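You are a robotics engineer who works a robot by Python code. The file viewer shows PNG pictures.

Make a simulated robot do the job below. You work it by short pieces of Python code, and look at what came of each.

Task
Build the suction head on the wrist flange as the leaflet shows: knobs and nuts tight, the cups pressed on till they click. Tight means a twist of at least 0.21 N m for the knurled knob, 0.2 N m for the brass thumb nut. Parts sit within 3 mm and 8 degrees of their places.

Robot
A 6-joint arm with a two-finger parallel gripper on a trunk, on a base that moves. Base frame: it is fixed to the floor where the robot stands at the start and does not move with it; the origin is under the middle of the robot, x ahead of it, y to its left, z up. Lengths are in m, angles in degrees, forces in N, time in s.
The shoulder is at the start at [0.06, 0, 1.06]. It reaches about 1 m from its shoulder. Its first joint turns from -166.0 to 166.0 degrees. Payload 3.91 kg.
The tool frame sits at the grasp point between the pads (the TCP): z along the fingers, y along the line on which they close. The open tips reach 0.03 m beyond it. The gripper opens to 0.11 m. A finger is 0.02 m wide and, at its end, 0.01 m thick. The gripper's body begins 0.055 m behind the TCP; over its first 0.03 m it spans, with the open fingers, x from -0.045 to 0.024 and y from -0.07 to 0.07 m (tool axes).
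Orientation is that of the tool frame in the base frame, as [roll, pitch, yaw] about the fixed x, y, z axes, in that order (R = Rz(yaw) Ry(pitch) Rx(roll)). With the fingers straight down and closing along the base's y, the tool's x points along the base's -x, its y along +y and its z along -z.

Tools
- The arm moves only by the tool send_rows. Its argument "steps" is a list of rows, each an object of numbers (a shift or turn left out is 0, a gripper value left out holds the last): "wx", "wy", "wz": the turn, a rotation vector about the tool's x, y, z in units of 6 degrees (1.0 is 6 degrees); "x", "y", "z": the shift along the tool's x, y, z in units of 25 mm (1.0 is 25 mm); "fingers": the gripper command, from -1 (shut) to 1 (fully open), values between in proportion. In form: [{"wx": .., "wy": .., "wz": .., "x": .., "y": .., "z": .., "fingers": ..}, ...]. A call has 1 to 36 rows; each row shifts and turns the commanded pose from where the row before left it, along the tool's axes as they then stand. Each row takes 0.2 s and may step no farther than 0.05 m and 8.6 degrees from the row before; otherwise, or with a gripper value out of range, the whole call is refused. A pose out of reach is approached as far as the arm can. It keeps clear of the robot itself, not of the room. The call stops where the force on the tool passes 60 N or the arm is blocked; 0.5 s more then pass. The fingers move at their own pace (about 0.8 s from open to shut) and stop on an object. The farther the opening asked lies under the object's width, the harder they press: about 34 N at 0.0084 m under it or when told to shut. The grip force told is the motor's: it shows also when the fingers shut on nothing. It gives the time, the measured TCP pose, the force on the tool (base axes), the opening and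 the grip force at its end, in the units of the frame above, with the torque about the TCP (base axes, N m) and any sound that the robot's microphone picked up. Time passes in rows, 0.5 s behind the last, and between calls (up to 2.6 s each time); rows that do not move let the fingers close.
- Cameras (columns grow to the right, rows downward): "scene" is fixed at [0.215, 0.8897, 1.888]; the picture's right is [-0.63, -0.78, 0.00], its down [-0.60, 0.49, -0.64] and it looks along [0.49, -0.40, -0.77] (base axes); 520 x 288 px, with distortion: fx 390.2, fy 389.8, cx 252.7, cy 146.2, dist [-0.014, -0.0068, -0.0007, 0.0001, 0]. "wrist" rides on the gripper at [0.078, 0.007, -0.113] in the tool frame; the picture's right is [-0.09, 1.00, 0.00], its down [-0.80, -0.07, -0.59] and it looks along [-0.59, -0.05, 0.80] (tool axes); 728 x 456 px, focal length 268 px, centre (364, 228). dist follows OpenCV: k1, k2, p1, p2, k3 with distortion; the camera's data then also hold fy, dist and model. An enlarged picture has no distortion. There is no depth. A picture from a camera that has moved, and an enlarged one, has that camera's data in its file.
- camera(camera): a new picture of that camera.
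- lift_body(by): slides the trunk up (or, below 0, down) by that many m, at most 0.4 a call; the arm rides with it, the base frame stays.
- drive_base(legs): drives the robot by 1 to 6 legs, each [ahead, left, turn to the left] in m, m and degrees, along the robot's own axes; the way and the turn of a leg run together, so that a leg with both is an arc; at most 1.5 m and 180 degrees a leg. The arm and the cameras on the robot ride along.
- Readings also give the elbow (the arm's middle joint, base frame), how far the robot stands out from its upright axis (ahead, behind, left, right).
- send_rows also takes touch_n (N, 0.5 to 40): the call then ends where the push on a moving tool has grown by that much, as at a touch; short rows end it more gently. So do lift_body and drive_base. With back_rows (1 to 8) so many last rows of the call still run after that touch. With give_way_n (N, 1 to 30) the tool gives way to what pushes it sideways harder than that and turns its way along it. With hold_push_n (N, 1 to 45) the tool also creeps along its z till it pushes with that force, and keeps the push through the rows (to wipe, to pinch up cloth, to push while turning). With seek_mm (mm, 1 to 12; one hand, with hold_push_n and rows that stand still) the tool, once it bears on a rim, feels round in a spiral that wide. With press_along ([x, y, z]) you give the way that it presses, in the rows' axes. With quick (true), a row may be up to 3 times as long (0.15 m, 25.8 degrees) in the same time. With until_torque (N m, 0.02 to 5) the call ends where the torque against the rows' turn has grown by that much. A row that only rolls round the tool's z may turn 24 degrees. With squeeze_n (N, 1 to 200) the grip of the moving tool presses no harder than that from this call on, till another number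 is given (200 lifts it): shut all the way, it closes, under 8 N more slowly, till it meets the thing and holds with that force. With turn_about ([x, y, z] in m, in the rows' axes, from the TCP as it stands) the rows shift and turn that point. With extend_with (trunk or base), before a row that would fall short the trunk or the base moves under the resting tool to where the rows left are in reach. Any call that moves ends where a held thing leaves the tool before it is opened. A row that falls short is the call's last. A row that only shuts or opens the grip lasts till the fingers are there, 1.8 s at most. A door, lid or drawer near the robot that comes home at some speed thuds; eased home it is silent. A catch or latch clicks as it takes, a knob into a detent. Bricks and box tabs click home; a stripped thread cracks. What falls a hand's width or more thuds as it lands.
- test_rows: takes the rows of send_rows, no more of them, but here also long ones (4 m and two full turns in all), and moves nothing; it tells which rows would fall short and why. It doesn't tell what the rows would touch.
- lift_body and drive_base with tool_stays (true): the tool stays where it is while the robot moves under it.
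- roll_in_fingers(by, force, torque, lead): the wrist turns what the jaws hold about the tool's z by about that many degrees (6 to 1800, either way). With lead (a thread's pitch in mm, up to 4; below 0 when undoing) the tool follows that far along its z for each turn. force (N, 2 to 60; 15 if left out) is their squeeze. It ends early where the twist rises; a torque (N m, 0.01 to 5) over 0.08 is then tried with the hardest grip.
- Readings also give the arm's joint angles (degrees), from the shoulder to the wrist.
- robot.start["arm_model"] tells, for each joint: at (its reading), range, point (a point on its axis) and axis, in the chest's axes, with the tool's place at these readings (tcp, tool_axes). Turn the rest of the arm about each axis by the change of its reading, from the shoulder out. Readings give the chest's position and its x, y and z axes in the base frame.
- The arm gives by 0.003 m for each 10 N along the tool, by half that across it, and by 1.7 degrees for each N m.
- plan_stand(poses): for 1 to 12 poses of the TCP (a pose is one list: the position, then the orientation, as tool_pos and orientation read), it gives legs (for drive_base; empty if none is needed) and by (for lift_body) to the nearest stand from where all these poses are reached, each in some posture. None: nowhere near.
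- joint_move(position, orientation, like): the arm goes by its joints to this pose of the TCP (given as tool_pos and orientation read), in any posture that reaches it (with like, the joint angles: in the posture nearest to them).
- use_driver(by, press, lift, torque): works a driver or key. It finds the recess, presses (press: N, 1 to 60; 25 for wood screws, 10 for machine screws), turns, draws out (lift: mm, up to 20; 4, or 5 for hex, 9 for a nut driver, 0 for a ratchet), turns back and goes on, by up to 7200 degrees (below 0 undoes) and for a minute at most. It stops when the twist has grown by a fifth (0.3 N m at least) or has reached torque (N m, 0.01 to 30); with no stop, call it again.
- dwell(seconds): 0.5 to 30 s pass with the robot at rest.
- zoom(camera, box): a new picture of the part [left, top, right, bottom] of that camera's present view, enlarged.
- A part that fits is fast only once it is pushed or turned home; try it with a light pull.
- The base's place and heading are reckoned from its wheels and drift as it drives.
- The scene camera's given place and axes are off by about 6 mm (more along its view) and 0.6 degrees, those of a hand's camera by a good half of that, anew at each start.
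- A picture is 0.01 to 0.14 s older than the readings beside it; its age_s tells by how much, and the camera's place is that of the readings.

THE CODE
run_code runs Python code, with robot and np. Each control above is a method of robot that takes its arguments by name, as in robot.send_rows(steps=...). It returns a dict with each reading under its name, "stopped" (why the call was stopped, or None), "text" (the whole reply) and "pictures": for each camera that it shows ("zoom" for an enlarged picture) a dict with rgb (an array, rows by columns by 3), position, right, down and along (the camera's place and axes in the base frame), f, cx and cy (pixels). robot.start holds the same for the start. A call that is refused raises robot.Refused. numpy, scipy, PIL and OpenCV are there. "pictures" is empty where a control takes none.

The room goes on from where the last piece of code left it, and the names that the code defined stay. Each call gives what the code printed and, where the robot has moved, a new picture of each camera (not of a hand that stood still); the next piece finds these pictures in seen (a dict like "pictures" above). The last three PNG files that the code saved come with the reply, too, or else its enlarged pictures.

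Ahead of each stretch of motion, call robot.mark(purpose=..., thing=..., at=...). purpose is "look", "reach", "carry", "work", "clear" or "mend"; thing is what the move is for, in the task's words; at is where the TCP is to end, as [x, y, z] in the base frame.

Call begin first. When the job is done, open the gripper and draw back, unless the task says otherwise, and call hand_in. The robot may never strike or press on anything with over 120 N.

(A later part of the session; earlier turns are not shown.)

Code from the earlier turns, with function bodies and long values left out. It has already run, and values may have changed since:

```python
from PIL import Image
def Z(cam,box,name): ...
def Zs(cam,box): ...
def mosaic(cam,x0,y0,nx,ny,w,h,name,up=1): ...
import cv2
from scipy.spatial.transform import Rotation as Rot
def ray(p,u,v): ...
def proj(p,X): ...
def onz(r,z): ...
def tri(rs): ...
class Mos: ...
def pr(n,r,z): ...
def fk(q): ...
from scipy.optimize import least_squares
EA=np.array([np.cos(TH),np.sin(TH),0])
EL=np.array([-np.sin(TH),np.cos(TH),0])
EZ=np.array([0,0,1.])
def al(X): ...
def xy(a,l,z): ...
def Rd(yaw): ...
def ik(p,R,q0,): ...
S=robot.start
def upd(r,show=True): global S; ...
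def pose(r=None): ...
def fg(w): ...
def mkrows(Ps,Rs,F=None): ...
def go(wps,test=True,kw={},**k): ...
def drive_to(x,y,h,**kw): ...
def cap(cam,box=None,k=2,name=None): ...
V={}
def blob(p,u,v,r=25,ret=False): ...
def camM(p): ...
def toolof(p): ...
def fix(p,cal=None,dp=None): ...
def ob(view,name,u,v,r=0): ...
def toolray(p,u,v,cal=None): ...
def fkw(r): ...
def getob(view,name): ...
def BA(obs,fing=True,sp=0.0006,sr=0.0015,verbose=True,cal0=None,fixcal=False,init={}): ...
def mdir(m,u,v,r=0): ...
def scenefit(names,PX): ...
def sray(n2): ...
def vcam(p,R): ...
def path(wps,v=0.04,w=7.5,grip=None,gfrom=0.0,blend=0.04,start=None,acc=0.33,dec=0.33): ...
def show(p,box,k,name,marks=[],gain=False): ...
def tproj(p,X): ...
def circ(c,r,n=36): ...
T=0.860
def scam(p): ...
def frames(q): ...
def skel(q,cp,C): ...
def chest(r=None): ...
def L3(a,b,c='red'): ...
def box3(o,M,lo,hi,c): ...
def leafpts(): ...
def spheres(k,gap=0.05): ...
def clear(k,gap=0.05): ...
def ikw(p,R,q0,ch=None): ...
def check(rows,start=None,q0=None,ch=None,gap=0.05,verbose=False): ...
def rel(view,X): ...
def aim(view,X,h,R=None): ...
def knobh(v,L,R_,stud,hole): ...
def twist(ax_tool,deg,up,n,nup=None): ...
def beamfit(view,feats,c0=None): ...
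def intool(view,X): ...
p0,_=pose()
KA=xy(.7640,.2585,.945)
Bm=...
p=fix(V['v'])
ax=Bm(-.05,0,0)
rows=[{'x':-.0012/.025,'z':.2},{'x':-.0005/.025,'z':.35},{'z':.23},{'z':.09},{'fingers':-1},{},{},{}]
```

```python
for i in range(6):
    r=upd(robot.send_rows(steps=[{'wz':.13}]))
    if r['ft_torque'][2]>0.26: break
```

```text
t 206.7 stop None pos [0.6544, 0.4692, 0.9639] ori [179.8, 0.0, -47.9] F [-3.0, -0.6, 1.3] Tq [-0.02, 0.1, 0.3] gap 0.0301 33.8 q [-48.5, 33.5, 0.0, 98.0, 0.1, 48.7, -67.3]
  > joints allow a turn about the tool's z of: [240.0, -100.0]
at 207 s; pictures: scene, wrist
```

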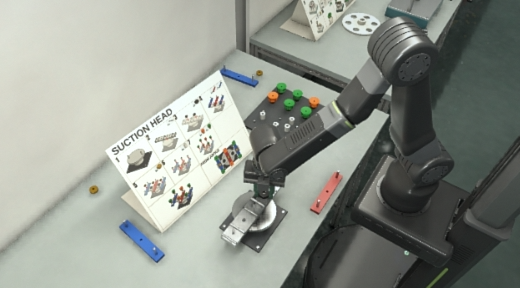

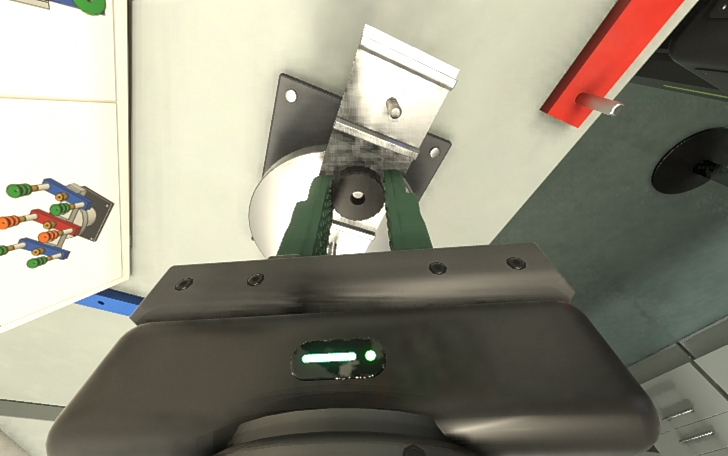

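```python
def tilt(R,axis,deg): return Rot.from_rotvec(np.asarray(axis)*np.radians(deg)).as_matrix()@R
Rt=tilt(Rd(286.9),EA,16);print(al(Rt[:,2]))
K2=xy(1.1515,-.0091,T+.009)
G2=K2-Rt@np.array([0,0,.025])
q,e=ikw(G2,Rt,[0,80,0,20,0,80,-90]);print(q,e,clear(skel(q,*chest())))
p0,_=pose()
rows=[{'fingers':fg(.042)}]+path([(p0+[0,0,.045],None),(xy(.80,-.075,1.02),Rd(286.9)),(xy(1.10,-.07,.99),Rt),(G2-Rt[:,2]*.05,Rt)],v=.045,blend=.10,grip=.05,gfrom=.3)
check(rows);print(robot.test_rows(steps=rows)['text'])
```

```text
[-0.      0.2756 -0.9613]
[ -1.1832  71.6275   0.      32.061   16.5649  76.6806 -93.2515] 3.4529777274785816e-11 [(0.031, 'fore'), (0.076, 'body'), (0.079, 'body')]
rows 21 leaf/wall/table [(0.056, 'fore', 20), (0.076, 'body', 20), (0.127, 'body', 20)] ik 0.0 dq 10.4 q [ -0.  69.   0.  30.  16.  81. -93.]
every row is in reach
at 207 s; pictures: scene, wrist
```

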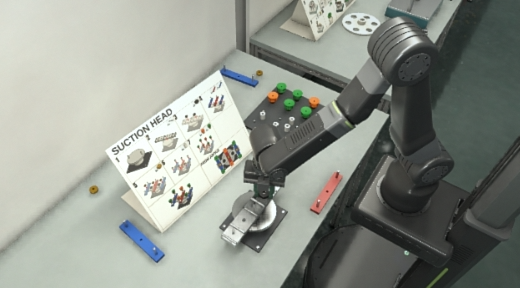

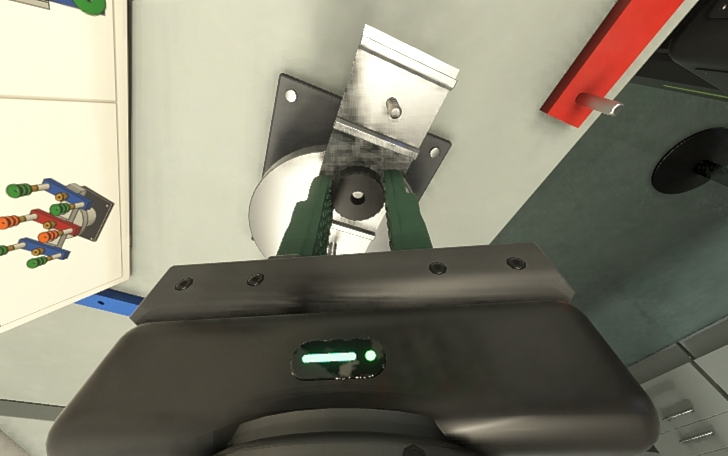

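```python
robot.mark(purpose='clear',thing='knurled knob',at=[float(v) for v in p0+[0,0,.045]])
upd(robot.send_rows(steps=rows[:1]),False)
robot.mark(purpose='reach',thing='knurled knob',at=[float(v) for v in G2])
r=upd(robot.send_rows(steps=rows[1:]))
V['y']=cap('wrist',[200,60,520,280],5,'s.png')
```

```text
t 212.6 stop None pos [1.1093, 0.3027, 0.9404] ori [179.9, 16.2, -73.4] F [0.6, 0.4, 0.1] Tq [-0.02, 0.01, -0.02] gap 0.0501 0.0 q [0.1, 67.9, 0.0, 31.8, 16.4, 80.5, -93.1]
  > joints allow a turn about the tool's z of: [260.0, -80.0]
at 213 s; pictures: scene, wrist, s.png
```

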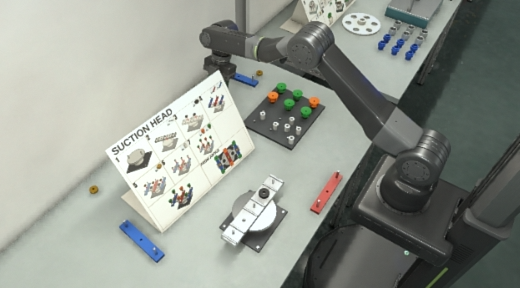

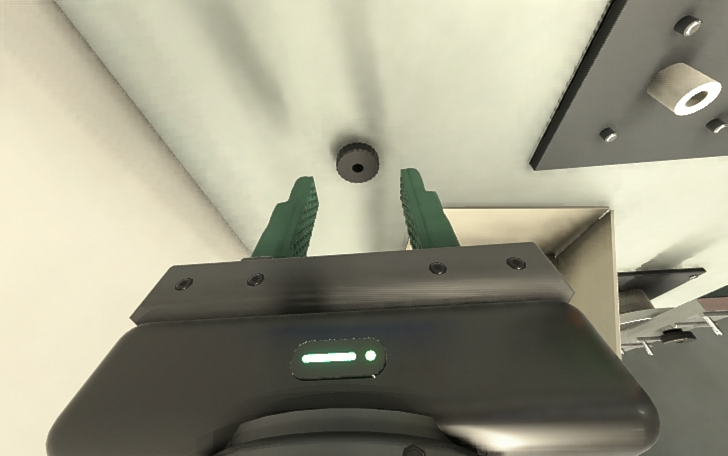

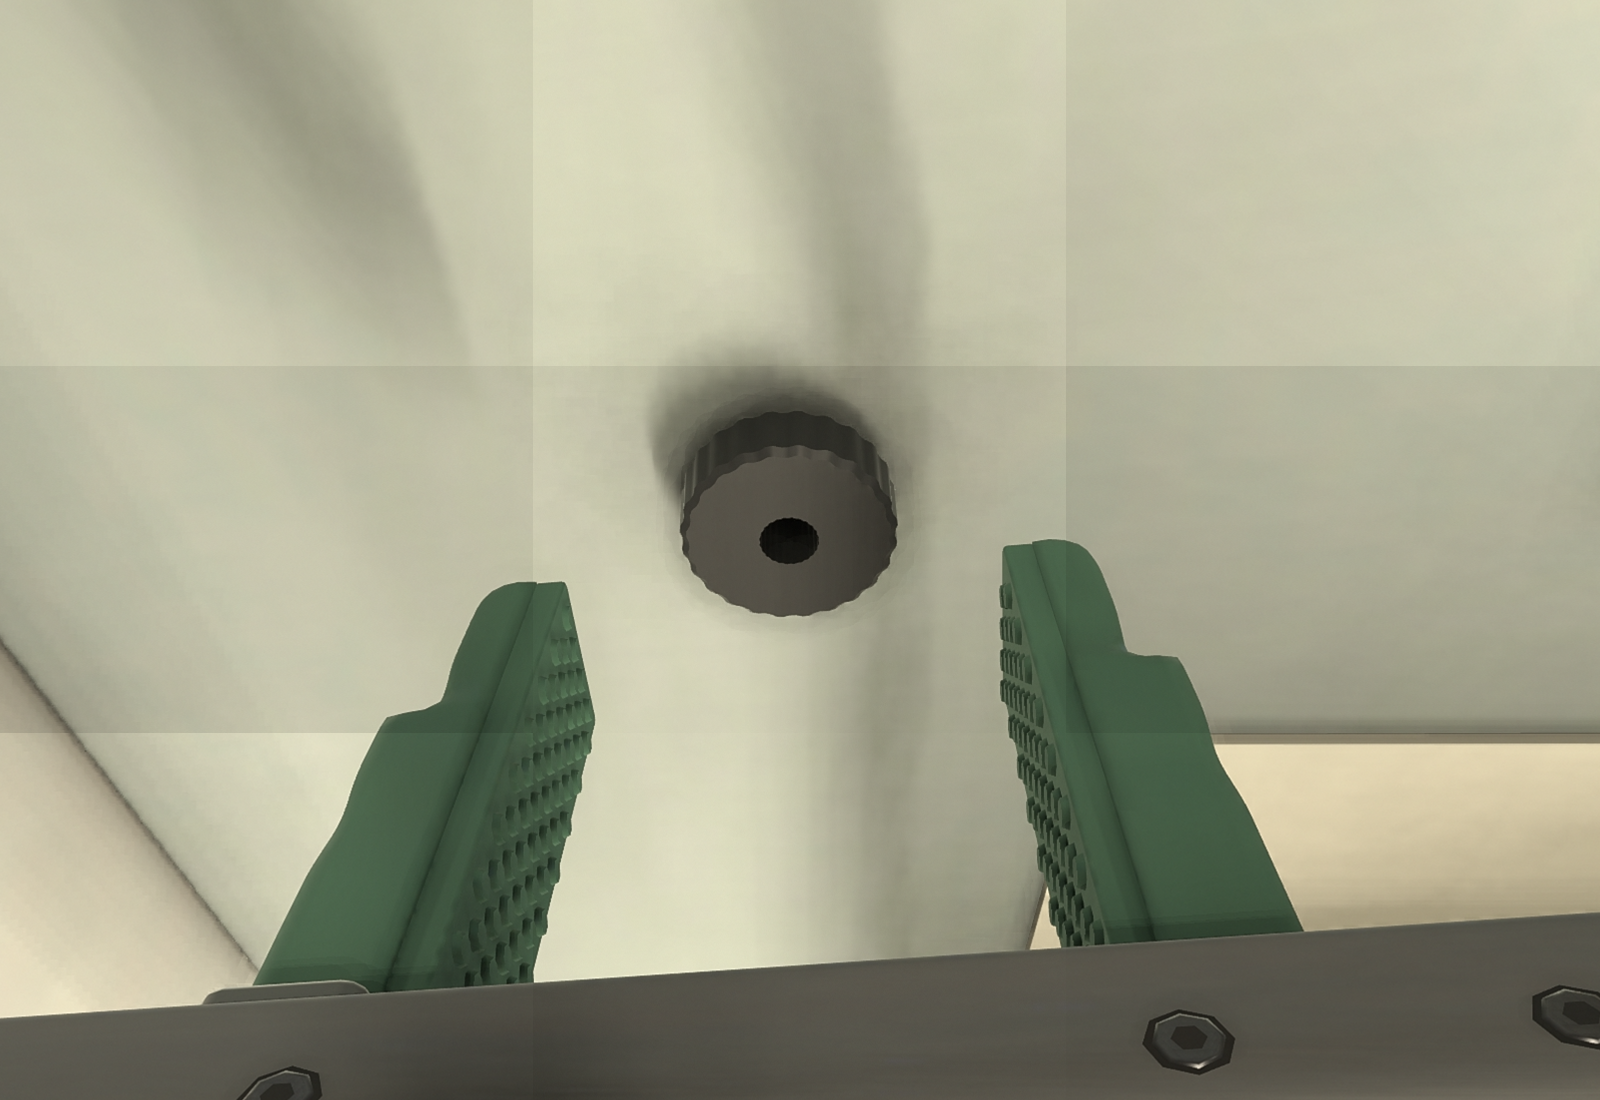

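```python
p=fix(V['y']);print(al(toolof(V['y'])[0]))
for z in (.873,.875,.877): print(z,al(onz(ray(p,789,540),z)),np.linalg.norm(onz(ray(p,680,535),z-.001)-onz(ray(p,898,527),z-.001)))
print('tri',al(tri([ray(p,789,540),ray(fix(V['k']),1011,888),ray(fix(V['b4']),540,916)])[0]))
Ktop=onz(ray(p,789,540),.8745)
tg=rel('y',Ktop-[0,0,.0055]-Rt@np.array([0,0,.025]))
rows=path([(tg-Rt[:,2]*.02,Rt),(tg,None)],v=.02,grip=.042,blend=.01,dec=.2)+[{'fingers':-1}]
check(rows,gap=.042)
r=upd(robot.send_rows(steps=rows))
V['z']=cap('wrist',[290,130,430,260],6,'s.png');print(al(toolof(V['z'])[0]))
```

```text
[ 1.1508 -0.0343  0.9408]
0.873 [ 1.1523 -0.0086  0.873 ] 0.03230906356515346
0.875 [ 1.1522 -0.0103  0.875 ] 0.03189669142189135
0.877 [ 1.152 -0.012  0.877] 0.03148431927862927
tri [ 1.1519 -0.0089  0.8728]
rows 7 leaf/wall/table [(0.03, 'fore', 5), (0.076, 'body', 2), (0.078, 'body', 5)] ik 0.0 dq 1.4 q [ -1.  71.   0.  33.  17.  76. -93.]
t 215.2 stop None pos [1.1063, 0.3212, 0.8945] ori [179.9, 15.9, -73.2] F [-0.3, -0.9, -0.7] Tq [0.02, 0.01, -0.01] gap 0.0308 34.2 q [-1.6, 71.0, 0.0, 33.0, 16.4, 76.2, -92.9]
  > joints allow a turn about the tool's z of: [260.0, -80.0]
[ 1.1504 -0.0148  0.8955]
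at 215 s; pictures: scene, wrist, s.png
```

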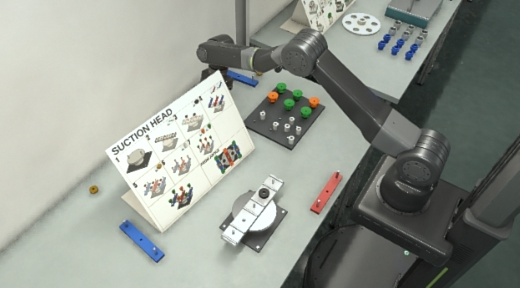

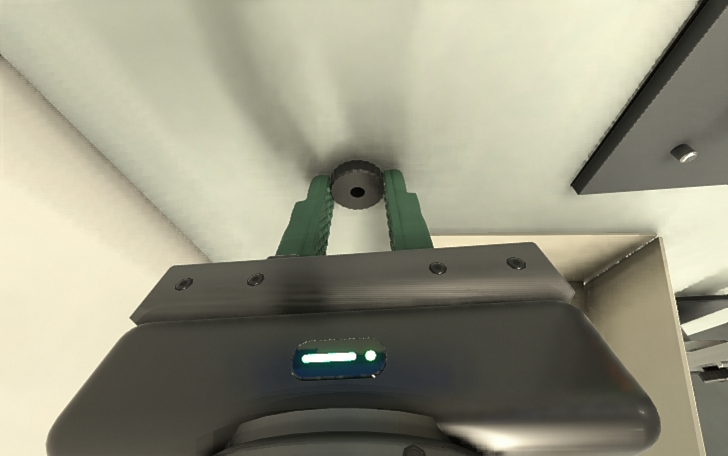

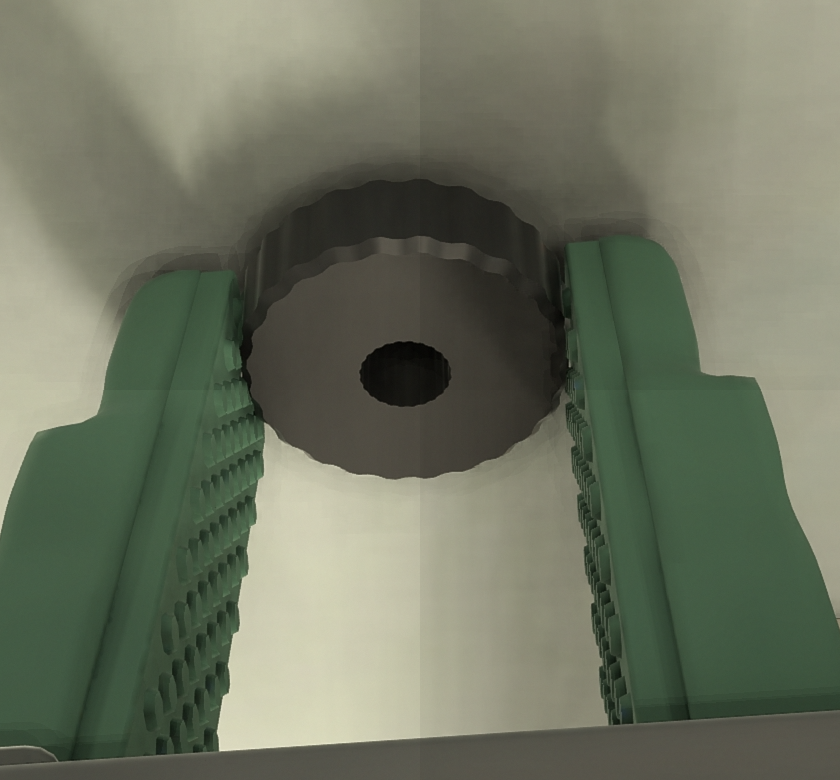

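```python
from scipy.ndimage import map_coordinates,gaussian_filter
def edgefit(view,model,x0,search=(8,5,3,3),free=None,draw=None,sig=1.0,scale=None):
    """model(x)-> list of (N,3) polylines in tool axes; fits x to the image edges"""
    p=V[view] if isinstance(view,str) else view
    im=np.log(p['rgb'].astype(float)+25);im=np.stack([gaussian_filter(im[...,c],sig) for c in range(3)],-1)
    x=np.array(x0,float);free=list(range(len(x))) if free is None else free
    for sr in search:
        Ls=[tproj(p,L) for L in model(x)];P=np.concatenate(Ls);Tn=np.concatenate([np.gradient(L,axis=0) for L in Ls])
        N=np.c_[-Tn[:,1],Tn[:,0]];N/=np.linalg.norm(N,axis=1)[:,None]
        ts=np.arange(-sr-.5,sr+.51,.25);Q=P[:,None]+ts[None,:,None]*N[:,None]
        v=np.stack([map_coordinates(im[...,c],[Q[...,1],Q[...,0]],order=1,mode='nearest') for c in range(3)],-1)
        g=np.linalg.norm(v[:,4:]-v[:,:-4],axis=-1);tt=ts[2:-2];i=g.argmax(1);gm=g.max(1)
        ok=(i>0)&(i<len(tt)-1)&(gm>.03)&(P[:,0]>2)&(P[:,1]>2)&(P[:,0]<im.shape[1]-3)&(P[:,1]<im.shape[0]-3)
        E=P+tt[i][:,None]*N
        def f(y):
            xx=x.copy();xx[free]=y;return ((np.concatenate([tproj(p,L) for L in model(xx)])-E)*N).sum(1)[ok]
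        s=least_squares(f,x[free],loss='soft_l1',f_scale=1.0,x_scale=1e-3);x[free]=s.x
    sd=np.sqrt(np.diag(np.linalg.pinv(s.jac.T@s.jac)))*np.sqrt(np.mean(s.fun**2))
    print('fit',x,'sd',sd,'n',ok.sum(),'/',len(ok),'med',np.median(np.abs(s.fun)).round(2))
    if draw:
        P=np.concatenate([tproj(p,L) for L in model(x)]);lo=P.min(0)-30;hi=P.max(0)+30;k=int(max(1,min(4,1000//max(hi-lo))))
        show(p,[*lo,*hi],k,draw,[P])
    return x
def arc(c,ax,r,h,a0=0,a1=360,n=None):
    "circle about axis ax (pointing up), h above c; angle 0 is the camera side"
    ax=np.asarray(ax,float);e1=np.array([1,0,0.])-ax*ax[0];e1/=np.linalg.norm(e1);e2=np.cross(e1,ax)
    t=np.radians(np.linspace(a0,a1,n or int(abs(a1-a0)/4)+1))[:,None]
    return np.asarray(c)+ax*h+r*(np.cos(t)*e1+np.sin(t)*e2)
def upof(view): return toolof(V[view])[1].T@EZ
def knobm(up): return lambda x:[arc(x[:3],up,x[3],0),arc(x[:3],up,x[4],-.001,125,235),arc(x[:3],up,x[4],-x[5],-55,55)]
for v,c in (('v',[-.0017,0,.040]),):
    x=edgefit(v,lambda x:knobm(upof(v))(x)+[arc(x[:3],upof(v),x[4],-.001,60,125),arc(x[:3],upof(v),x[4],-.001,235,300)],[*onz(toolray(V[v],642,915),.040),.0044,.0158,.009],free=[0,1,3,4,5],draw='s2.png')
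    print(intool('v',ax))
KN=x[3:].copy()
for v,uv,z in (('l',(405,388),.02),('m',(525,1168),.02),('z',(405,374),.022)):
    x=edgefit(v,knobm(upof(v)),[*onz(toolray(V[v],*uv),z),*KN],free=[0,1,2],draw='s.png')
```

```text
fit [-0.0019 -0.0002  0.04    0.0044  0.016   0.0088] sd [0.     0.     0.     0.     0.0002] n 180 / 181 med 0.75
[-0.0017 -0.0006  0.0554]
fit [ 0.0014 -0.      0.0195  0.0044  0.016   0.0088] sd [0.0001 0.     0.0002] n 147 / 147 med 0.5
fit [ 0.0013 -0.      0.0195  0.0044  0.016   0.0088] sd [0.0001 0.     0.0002] n 146 / 147 med 0.5
fit [ 0.0015 -0.      0.0221  0.0044  0.016   0.0088] sd [0.0001 0.     0.0002] n 146 / 147 med 0.49
at 215 s; pictures: s2.png, s.png
```

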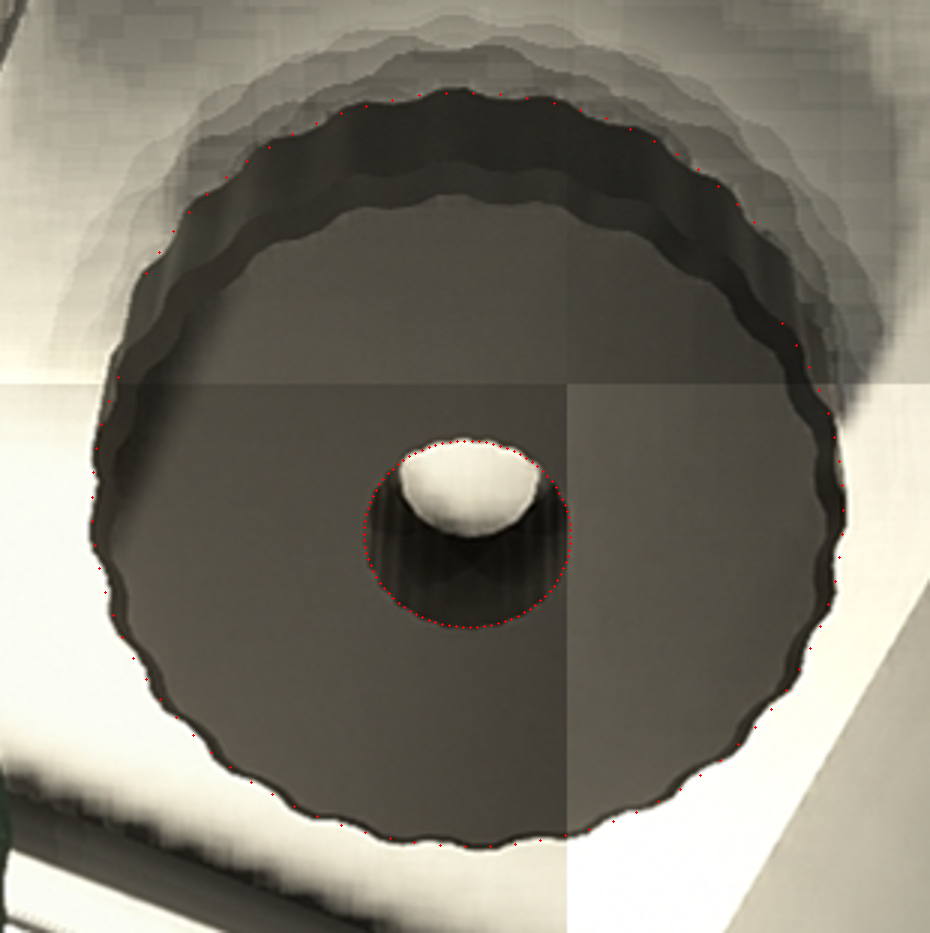

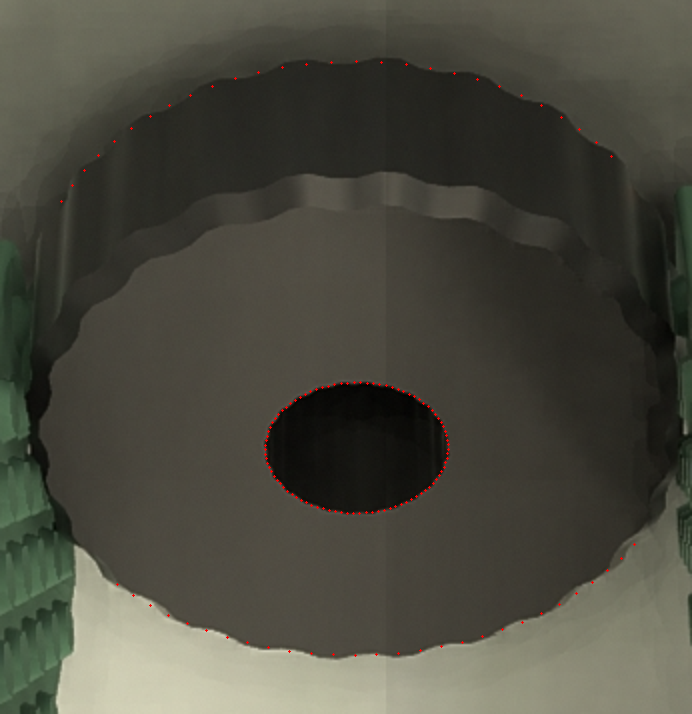

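```python
H2=x[:3].copy();UP2=upof('z');Rt=toolof(V['z'])[1]
FB=xy(.7650,.3590,.9315)   # on the beam's top face
p0,_=pose()
robot.mark(purpose='carry',thing='knurled knob',at=[float(v) for v in FB+[0,0,.02]-Rt@H2])
hov=FB+[0,0,.009+.015+.028]-Rt@H2
rows=path([(xy(1.14,-.05,.95),None),(xy(.82,-.065,1.02),None),(hov+[0,0,.02]-.04*EL,None),(hov,Rt)],v=.04,blend=.10,acc=.2,dec=.25)
check(rows,gap=.031)
r=upd(robot.send_rows(steps=rows))
V['A']=cap('wrist',[250,0,470,260],6,'s.png')
```

```text
rows 25 leaf/wall/table [(0.033, 'fore', 0), (0.076, 'body', 0), (0.085, 'body', 0)] ik 0.0 dq 9.5 q [-52.  32.   0.  90.  14.  46. -47.]
t 221.2 stop None pos [0.6277, 0.5591, 1.0021] ori [180.0, 15.8, -73.2] F [0.3, 0.5, -1.2] Tq [-0.04, 0.02, 0.05] gap 0.0308 34.2 q [-51.4, 32.7, 0.0, 89.8, 13.9, 45.9, -47.8]
  > joints allow a turn about the tool's z of: [220.0, -120.0]
at 221 s; pictures: scene, wrist, s.png
```

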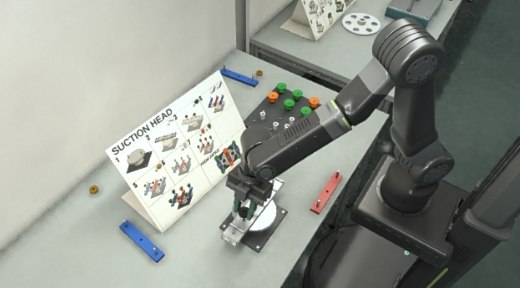

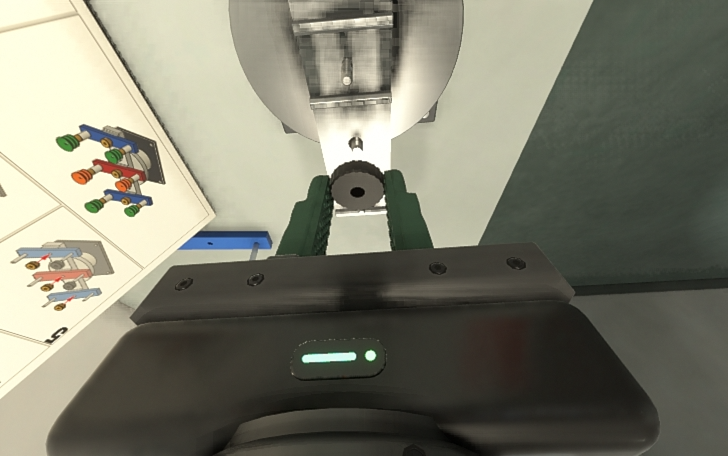

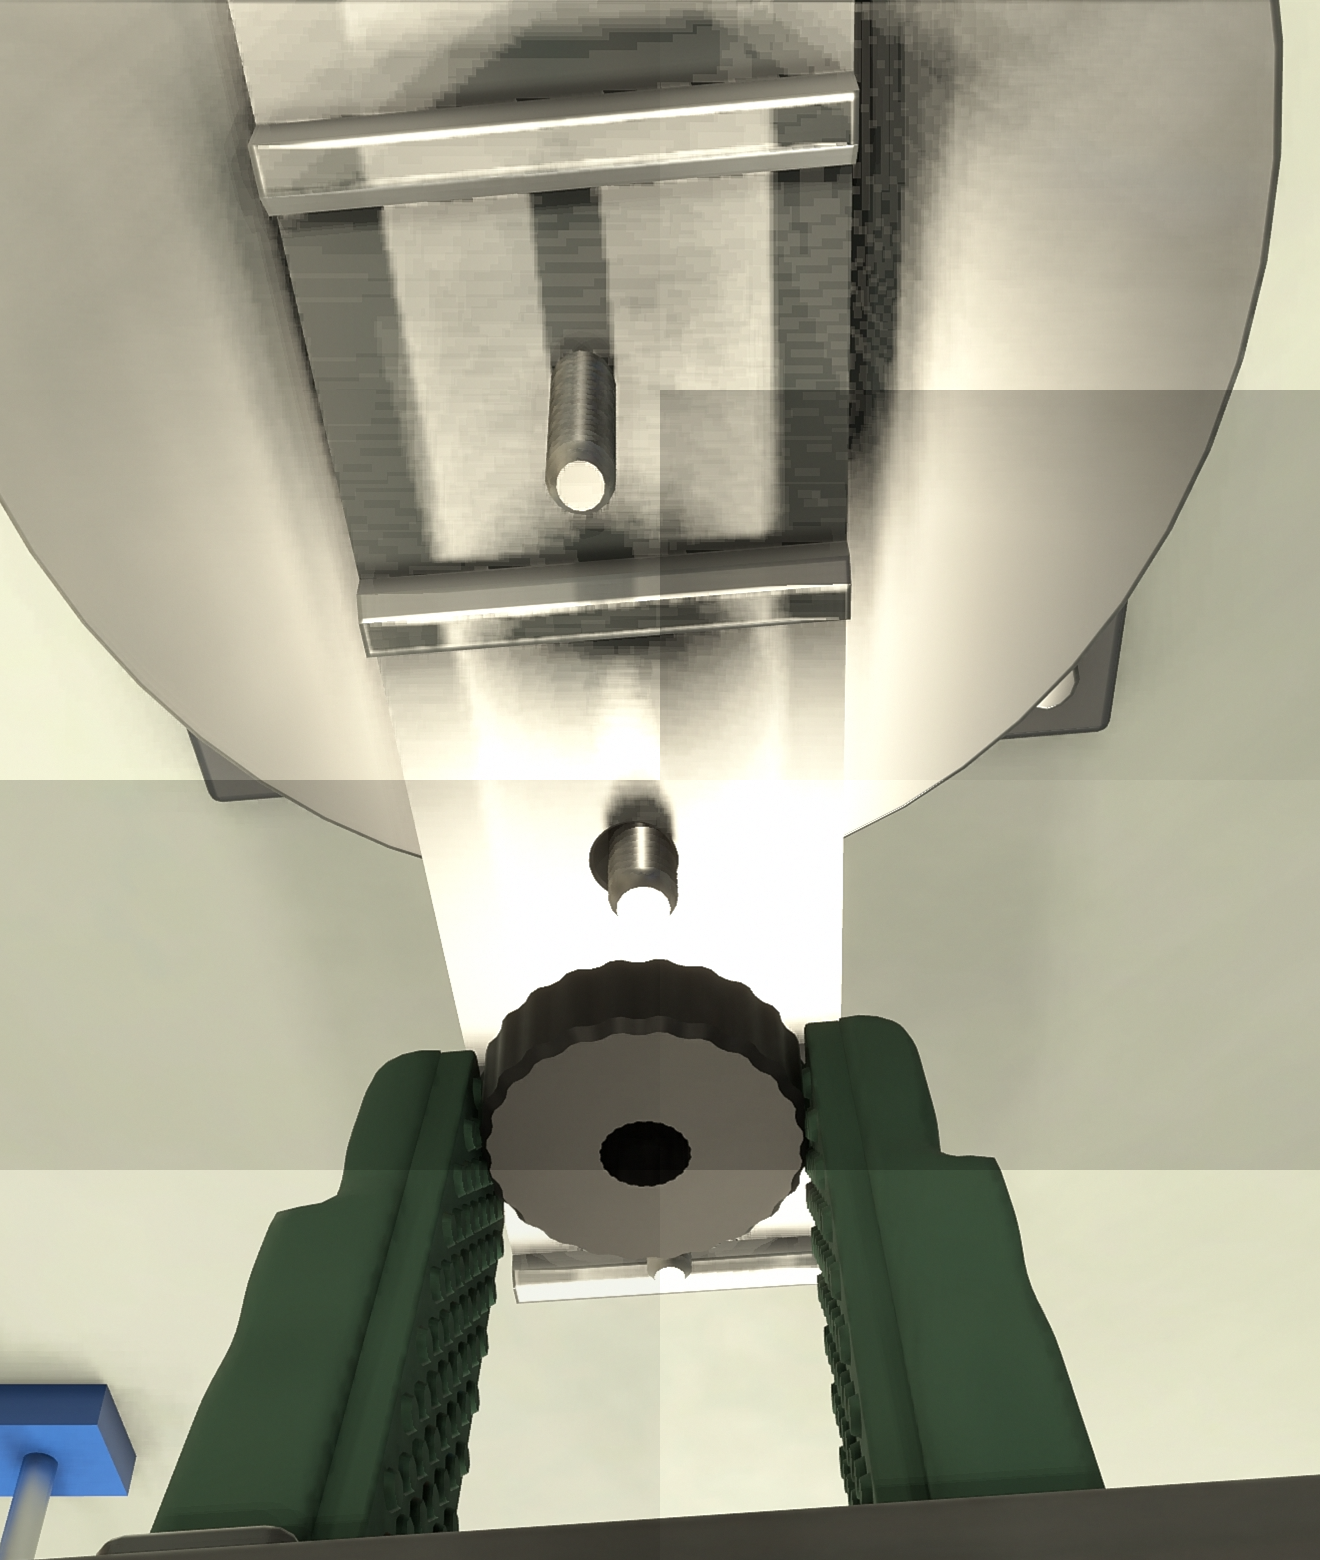

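```python
FE={'m':[(237,242,-.125,.024,0),(733,195,-.125,-.024,0),(506,543,-.1,0,'hs'),(579,1379,0,0,'hs'),(548,957,-.05,0,0),(741,650,('in',-.1,1),-.024,0),(306,689,('in',-.1,1),.024,0),(737,312,('in',-.1,-1),-.024,0),(251,357,('in',-.1,-1),.024,0)],
 'v':[(730,150,-.125,.024,0),(1118,379,-.125,-.024,0),(836,542,-.1,0,'hs'),(494,1214,0,0,'hs'),(927,719,('in',-.1,1),-.024,0),(704,1085,('out',0,-1),-.024,0)],
 'A':[(580,486,0,0,'hs'),(670,1277,.1,0,'hs'),(634,860,.05,0,0),(848,541,('in',0,1),-.024,0),(360,581,('in',0,1),.024,0),(856,163,('in',0,-1),-.024,0),(271,215,('in',0,-1),.024,0),(852,70,('out',0,-1),-.024,0),(254,124,('out',0,-1),.024,0)]}
def Pm(x,g,f):
    s,w,h=f[2:]
    if isinstance(s,tuple): s=s[1]+s[2]*(g[1] if s[0]=='in' else g[2])
    if h=='hs': h=g[0]
    u=np.array([np.cos(x[3]),np.sin(x[3]),0]);wv=np.array([u[1],-u[0],0]);return x[:3]+s*u+w*g[3]/.024*wv+h*EZ
vs=list(FE);cams={v:fix(V[v]) for v in vs}
def f(y): return np.concatenate([proj(cams[v],Pm(y[4+4*i:8+4*i],y[:4],ft))-ft[:2] for i,v in enumerate(vs) for ft in FE[v]])
s=least_squares(f,np.r_[.022,.0155,.021,.024,np.tile(np.r_[xy(.7636,.31,.931),np.radians(106.4)],3)],x_scale=.001)
print(s.x[:4],s.fun.round(1))
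for i,v in enumerate(vs): print(v,al(s.x[4+4*i:7+4*i]),np.degrees(s.x[7+4*i]))
HS=s.x[0];xb=s.x[12:16];p=cams['A']
cB=Pm(xb,s.x[:4],(0,0,.05,0,0))
for h in (.008,.009,.010): print(h,al(onz(ray(p,643,909),cB[2]+h)),al(cB))
x=edgefit('A',knobm(UP2),[*H2,*KN],free=[0,1,2])
show(V['A'],[570,790,710,950],5,'s.png',[proj(p,circ(onz(ray(p,643,909),cB[2]+.009),.003))])
```

```text
[0.0194 0.0156 0.0215 0.0241] [-2.7  0.6  2.2 -0.4 -1.8  1.8  0.4 -1.5  0.3  4.4 -0.7 -1.6  0.9 -4.2 -0.5  0.5  2.1  0.3 -0.8 -0.3  2.3  3.2 -0.7  1.3 -1.1  0.6 -1.5 -6.   2.1
  0.7  0.7  3.1 -0.1 -3.4 -0.   2.6 -0.4  1.7 -1.4  1.6 -3.4 -3.   2.7 -2.8  1.8 -0.6 -0.3  0.8]
m [0.7637 0.31   0.9314] 106.35455472040057
v [0.7646 0.3083 0.9325] 105.80403328740114
A [0.7644 0.3084 0.9318] 106.00180878145365
0.008 [0.7643 0.359  0.9398] [0.7652 0.3584 0.9318]
0.009 [0.7642 0.3583 0.9408] [0.7652 0.3584 0.9318]
0.01 [0.7642 0.3575 0.9418] [0.7652 0.3584 0.9318]
fit [ 0.0013 -0.0001  0.0224  0.0044  0.016   0.0088] sd [0.0001 0.     0.0002] n 142 / 147 med 0.72
at 221 s; pictures: s.png
```

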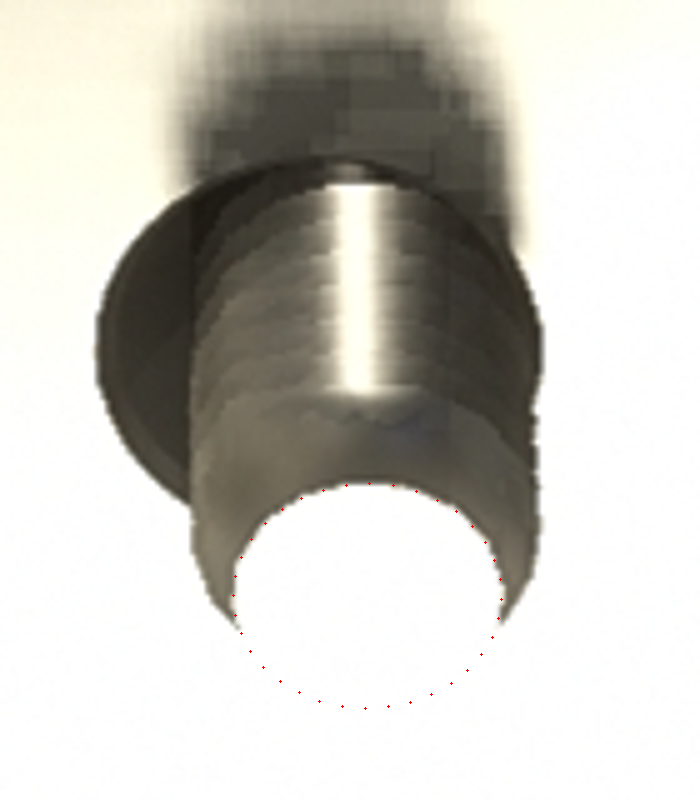

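```python
def ortho(view,X,half,res=0.0001):
    p=fix(V[view]);n=int(half/res);g=np.arange(-n,n+1)*res
    P=X+g[None,:,None]*EA+g[:,None,None]*EL;uv=proj(p,P).astype(np.float32)
    return cv2.remap(p['rgb'],uv[...,0],uv[...,1],cv2.INTER_LINEAR,borderMode=cv2.BORDER_REPLICATE)
def track(va,X,vb,half=.004,sr=.004,name=None):
    "where the point X of view va lies in the frame of view vb (same height)"
    def G(a):
        a=cv2.GaussianBlur(np.log(a.astype(np.float32)+25),(0,0),1.3);m=np.sqrt((cv2.Sobel(a,cv2.CV_32F,1,0)**2+cv2.Sobel(a,cv2.CV_32F,0,1)**2).sum(-1));return np.sqrt(m)
    a=ortho(va,X,half);b=ortho(vb,X,half+sr);m=cv2.matchTemplate(G(b),G(a),cv2.TM_CCOEFF_NORMED);_,sc,_,(i,j)=cv2.minMaxLoc(m)
    c=(m.shape[0]-1)/2;d=((i-c)*EA+(j-c)*EL)*.0001
    print('track shift a,l (mm)',(al(d)[:2]*1000).round(1),'score',round(sc,2))
    if name: Image.fromarray(np.hstack([a,ortho(vb,X+d,half)])).resize((800,400)).save(name)
    return d
H2=(H2+x[:3])/2
Bt=xy(.7642,.3581,.941);CS=onz(ray(p,580,486),cB[2]+HS)
tg=aim('A',Bt+[0,0,.015+.003],H2,Rt)
r=go([(tg+[0,0,.01],Rt),(tg,None)],v=.012,blend=.005,test=False)
V['B']=cap('wrist',[250,0,470,260],6,'s.png')
d=track('A',CS,'B',name='s2.png');tp,tR=toolof(V['B']);err=Bt+d+[0,0,.015]-(tp+tR@H2);print('to go',al(err),'tilt',al(tR@UP2))
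```

```text
t 222.7 stop None pos [0.6303, 0.5616, 0.9796] ori [180.0, 15.8, -73.2] F [0.6, 0.4, -0.2] Tq [0.01, -0.02, -0.02] gap 0.0308 34.0 q [-51.5, 35.0, 0.0, 90.4, 14.6, 43.0, -48.8]
  > joints allow a turn about the tool's z of: [220.0, -120.0]
track shift a,l (mm) [0.3 0.4] score 0.67
to go [-0.0009 -0.0005 -0.0027] tilt [-0.0022  0.0023  1.    ]
at 223 s; pictures: scene, wrist, s.png, s2.png
```

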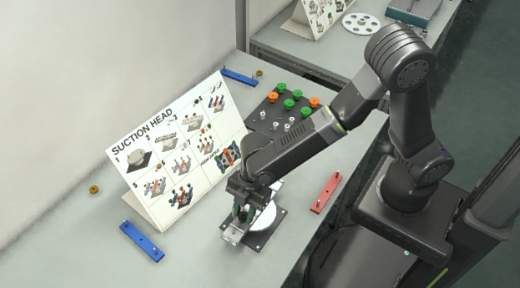

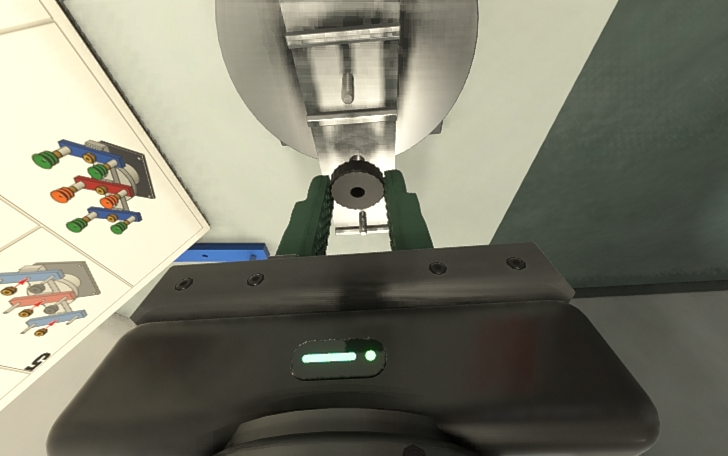

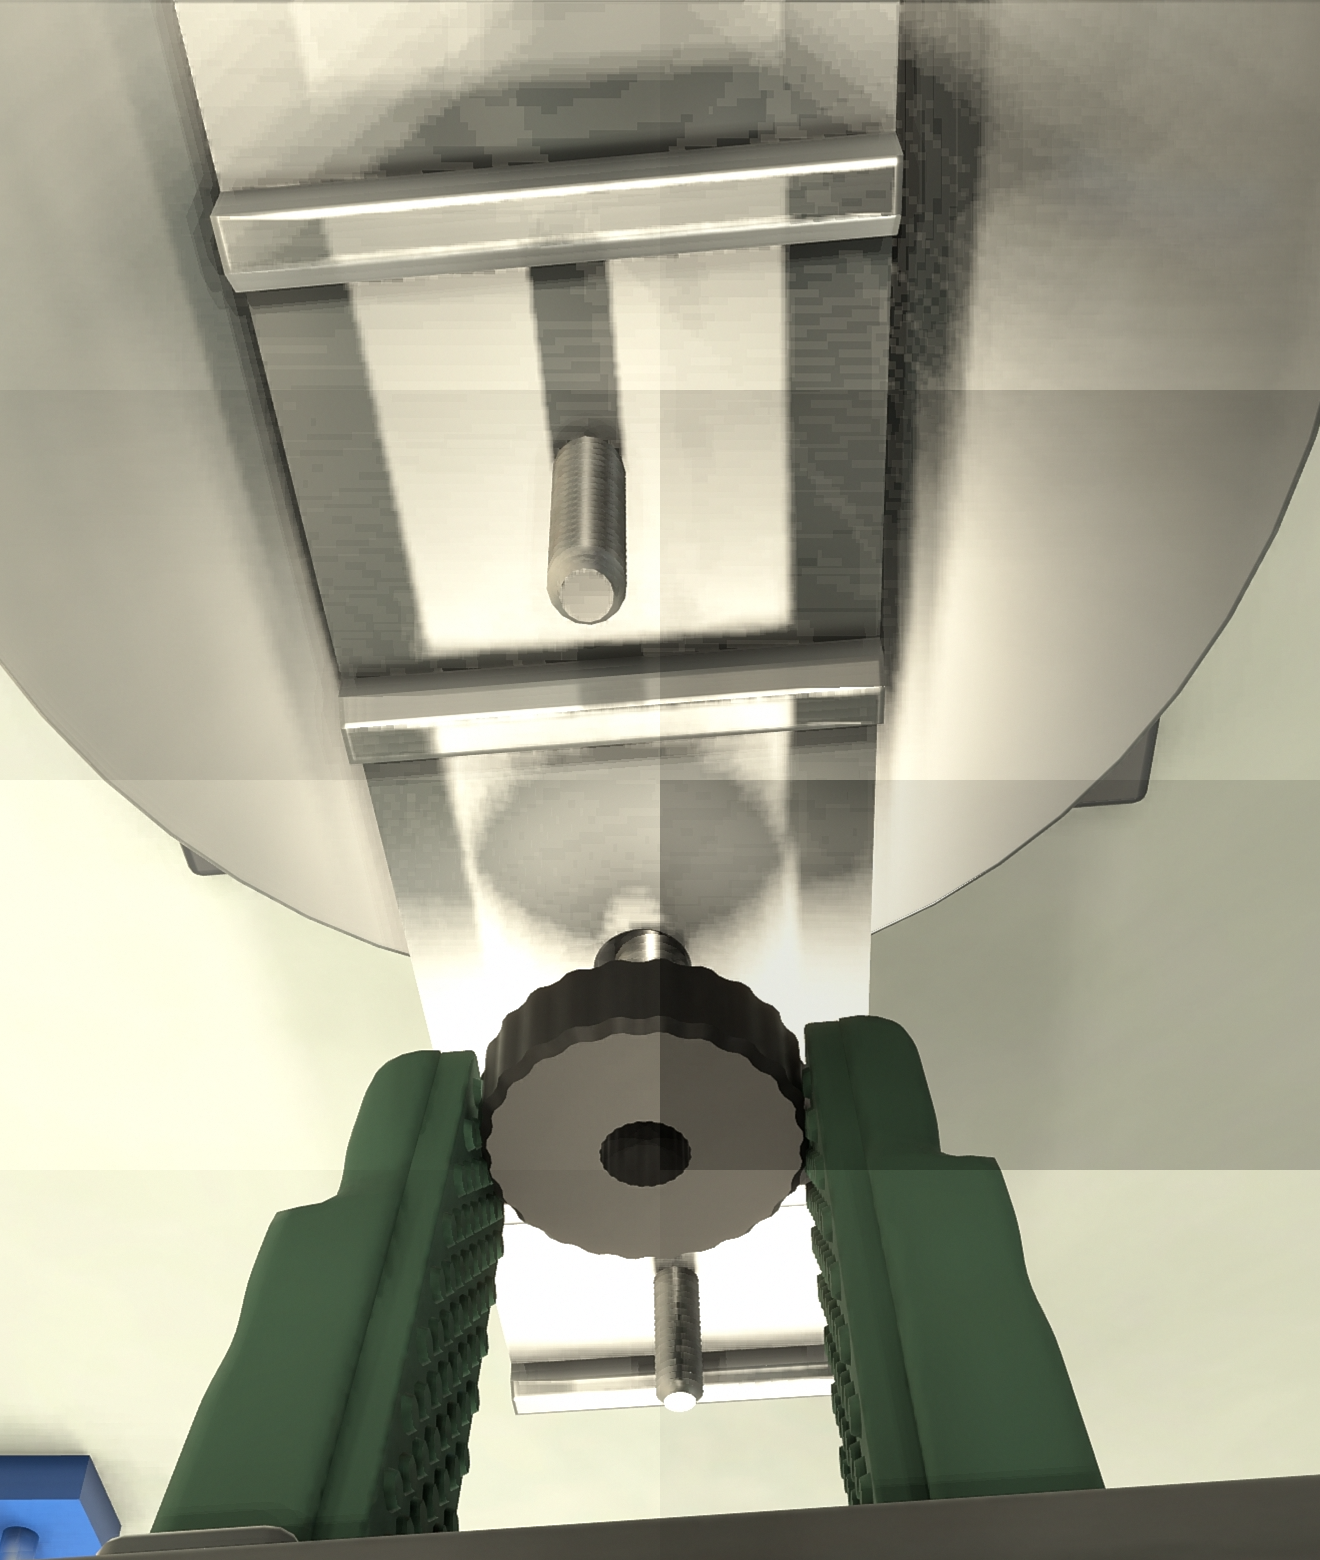

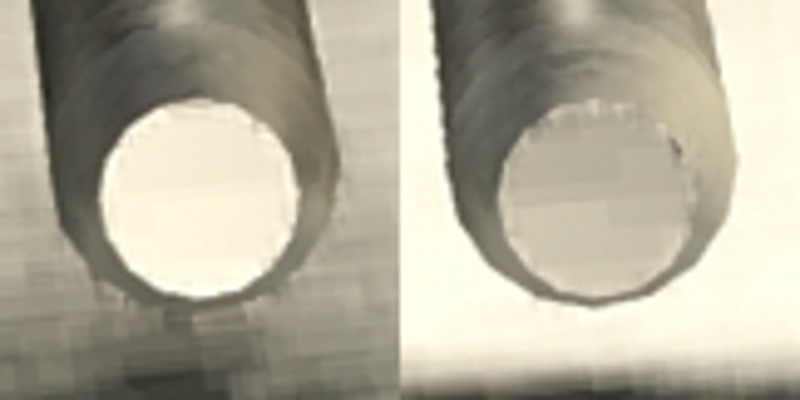

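```python
def wrow(d,R=None):
    R=pose()[1] if R is None else R
    v=R.T@np.asarray(d)/.025;return dict(x=float(v[0]),y=float(v[1]),z=float(v[2]))
rows=[wrow([err[0],err[1],-.0005])]+[wrow([0,0,-.001])]*9
r=upd(robot.send_rows(steps=rows,touch_n=5))
print(al(toolof(cap('wrist',[300,150,400,220],6))[0]))
robot.mark(purpose='work',thing='knurled knob',at=[float(v) for v in FB+[0,0,.034]])
dn=pose()[1].T@(-EZ)
def spin(dn,degs): return [dict(wx=float(dn[0]*d/6),wy=float(dn[1]*d/6),wz=float(dn[2]*d/6)) for d in degs]
rows=spin(dn,[3,6]+[8.4]*13+[6,3])
r=upd(robot.send_rows(steps=rows,hold_push_n=5,press_along=[float(v) for v in dn],turn_about=[float(v) for v in H2+dn*.012]))
V['C']=cap('wrist',[200,0,520,260],4,'s.png');tp,tR=toolof(V['C']);print('knob top',al(tp+tR@H2))
```

```text
t 225.3 stop stopped in row 10: the force on the tool changed by as much as was asked; the commanded pose now lies on the row's line, as far along as the tool got pos [0.6274, 0.5621, 0.9747] ori [-179.9, 15.9, -73.1] F [1.2, 2.9, 0.1] Tq [0.03, -0.06, -0.01] gap 0.0308 33.9 q [-51.5, 35.4, 0.0, 91.0, 14.9, 41.9, -49.2]
  > joints allow a turn about the tool's z of: [220.0, -120.0]
  > stopped in row 10: the force on the tool changed by as much as was asked; the commanded pose now lies on the row's line, as far along as the tool got
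[0.7636 0.353  0.9743]
t 229.1 stop None pos [0.6218, 0.5653, 0.9728] ori [-179.9, 16.0, 159.6] F [4.3, -0.8, 4.1] Tq [-0.15, -0.2, 0.01] gap 0.0308 34.2 q [-62.5, 40.3, 0.0, 88.8, -19.4, 55.0, 111.1]
  > joints allow a turn about the tool's z of: [60.0, -280.0]
knob top [0.765  0.3573 0.952 ]
at 229 s; pictures: scene, wrist, s.png
```

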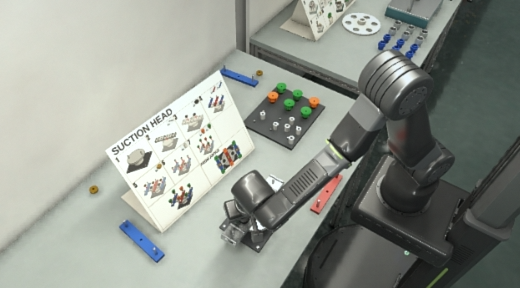

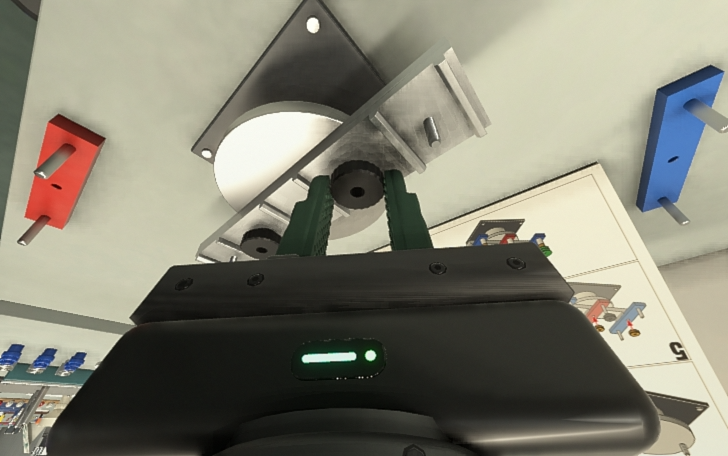

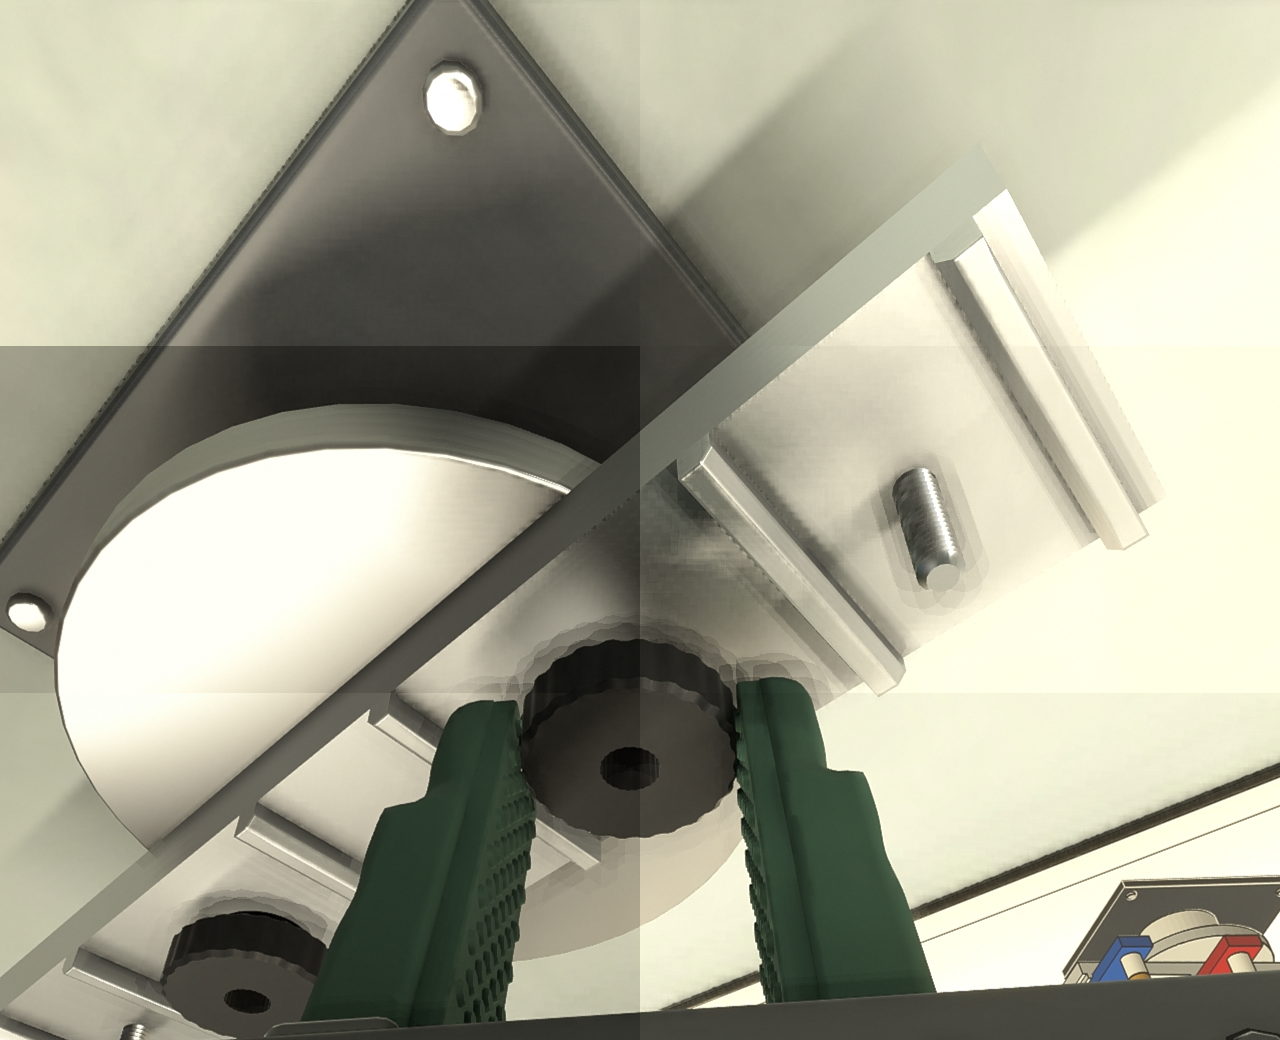

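```python
def rolls(deg,dz=0.,vmax=23.5,dx=None):
    "pure roll rows, eased; dz along the tool in all"
    n=1
    while True:
        i=np.arange(n);wt=np.minimum(1,np.minimum((i+1)*.45,(n-i)*.45))
        if wt.sum()*vmax>=abs(deg): break
        n+=1
    wt=wt/wt.sum();return [dict(wz=float(deg*w/6),z=float(dz*w/.025)) for w in wt]
ktop=tp+tR@H2+np.array([4.3,-.8,4.1*0])*.00015*0
p0,R_=pose();yaw=S['orientation'][2]
tg=rel('C',ktop+[0,0,.0188])
rows=[{'fingers':fg(.040)}]+path([(tg,Rd(yaw+20))],w=8.4,acc=.6,dec=.6)
(pe,Re),q=check(rows,gap=.04)
rows+=rolls(-(q[6]+163))
r=upd(robot.send_rows(steps=rows))
V['D']=cap('wrist',[290,130,430,260],6)
def knobfull(up): return lambda x:knobm(up)(x)+[arc(x[:3],up,x[4],-.001,60,125),arc(x[:3],up,x[4],-.001,235,300)]
x=edgefit('D',knobfull(upof('D')),[0,0,.0188,*KN],free=[0,1,2],search=(25,14,8,4,3),draw='s.png')
```

```text
rows 6 leaf/wall/table [(0.18, 'finger', 0), (0.471, 'wrist', 5), (0.139, 'upper', 0)] ik 0.0 dq 10.1 q [-56.  40.   0.  85.   0.  55.  73.]
t 234.3 stop None pos [0.6271, 0.5644, 0.9706] ori [-179.8, 0.0, 55.4] F [-1.9, -1.5, 2.5] Tq [-0.08, -0.04, -0.06] gap 0.0397 0.0 q [-55.9, 39.6, 0.0, 85.5, 0.2, 54.7, -163.2]
  > joints allow a turn about the tool's z of: [330.0, -10.0]
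fit [ 0.0003 -0.0004  0.0178  0.0044  0.016   0.0088] sd [0.0001 0.     0.0002] n 176 / 181 med 0.95
at 234 s; pictures: scene, wrist, s.png
```

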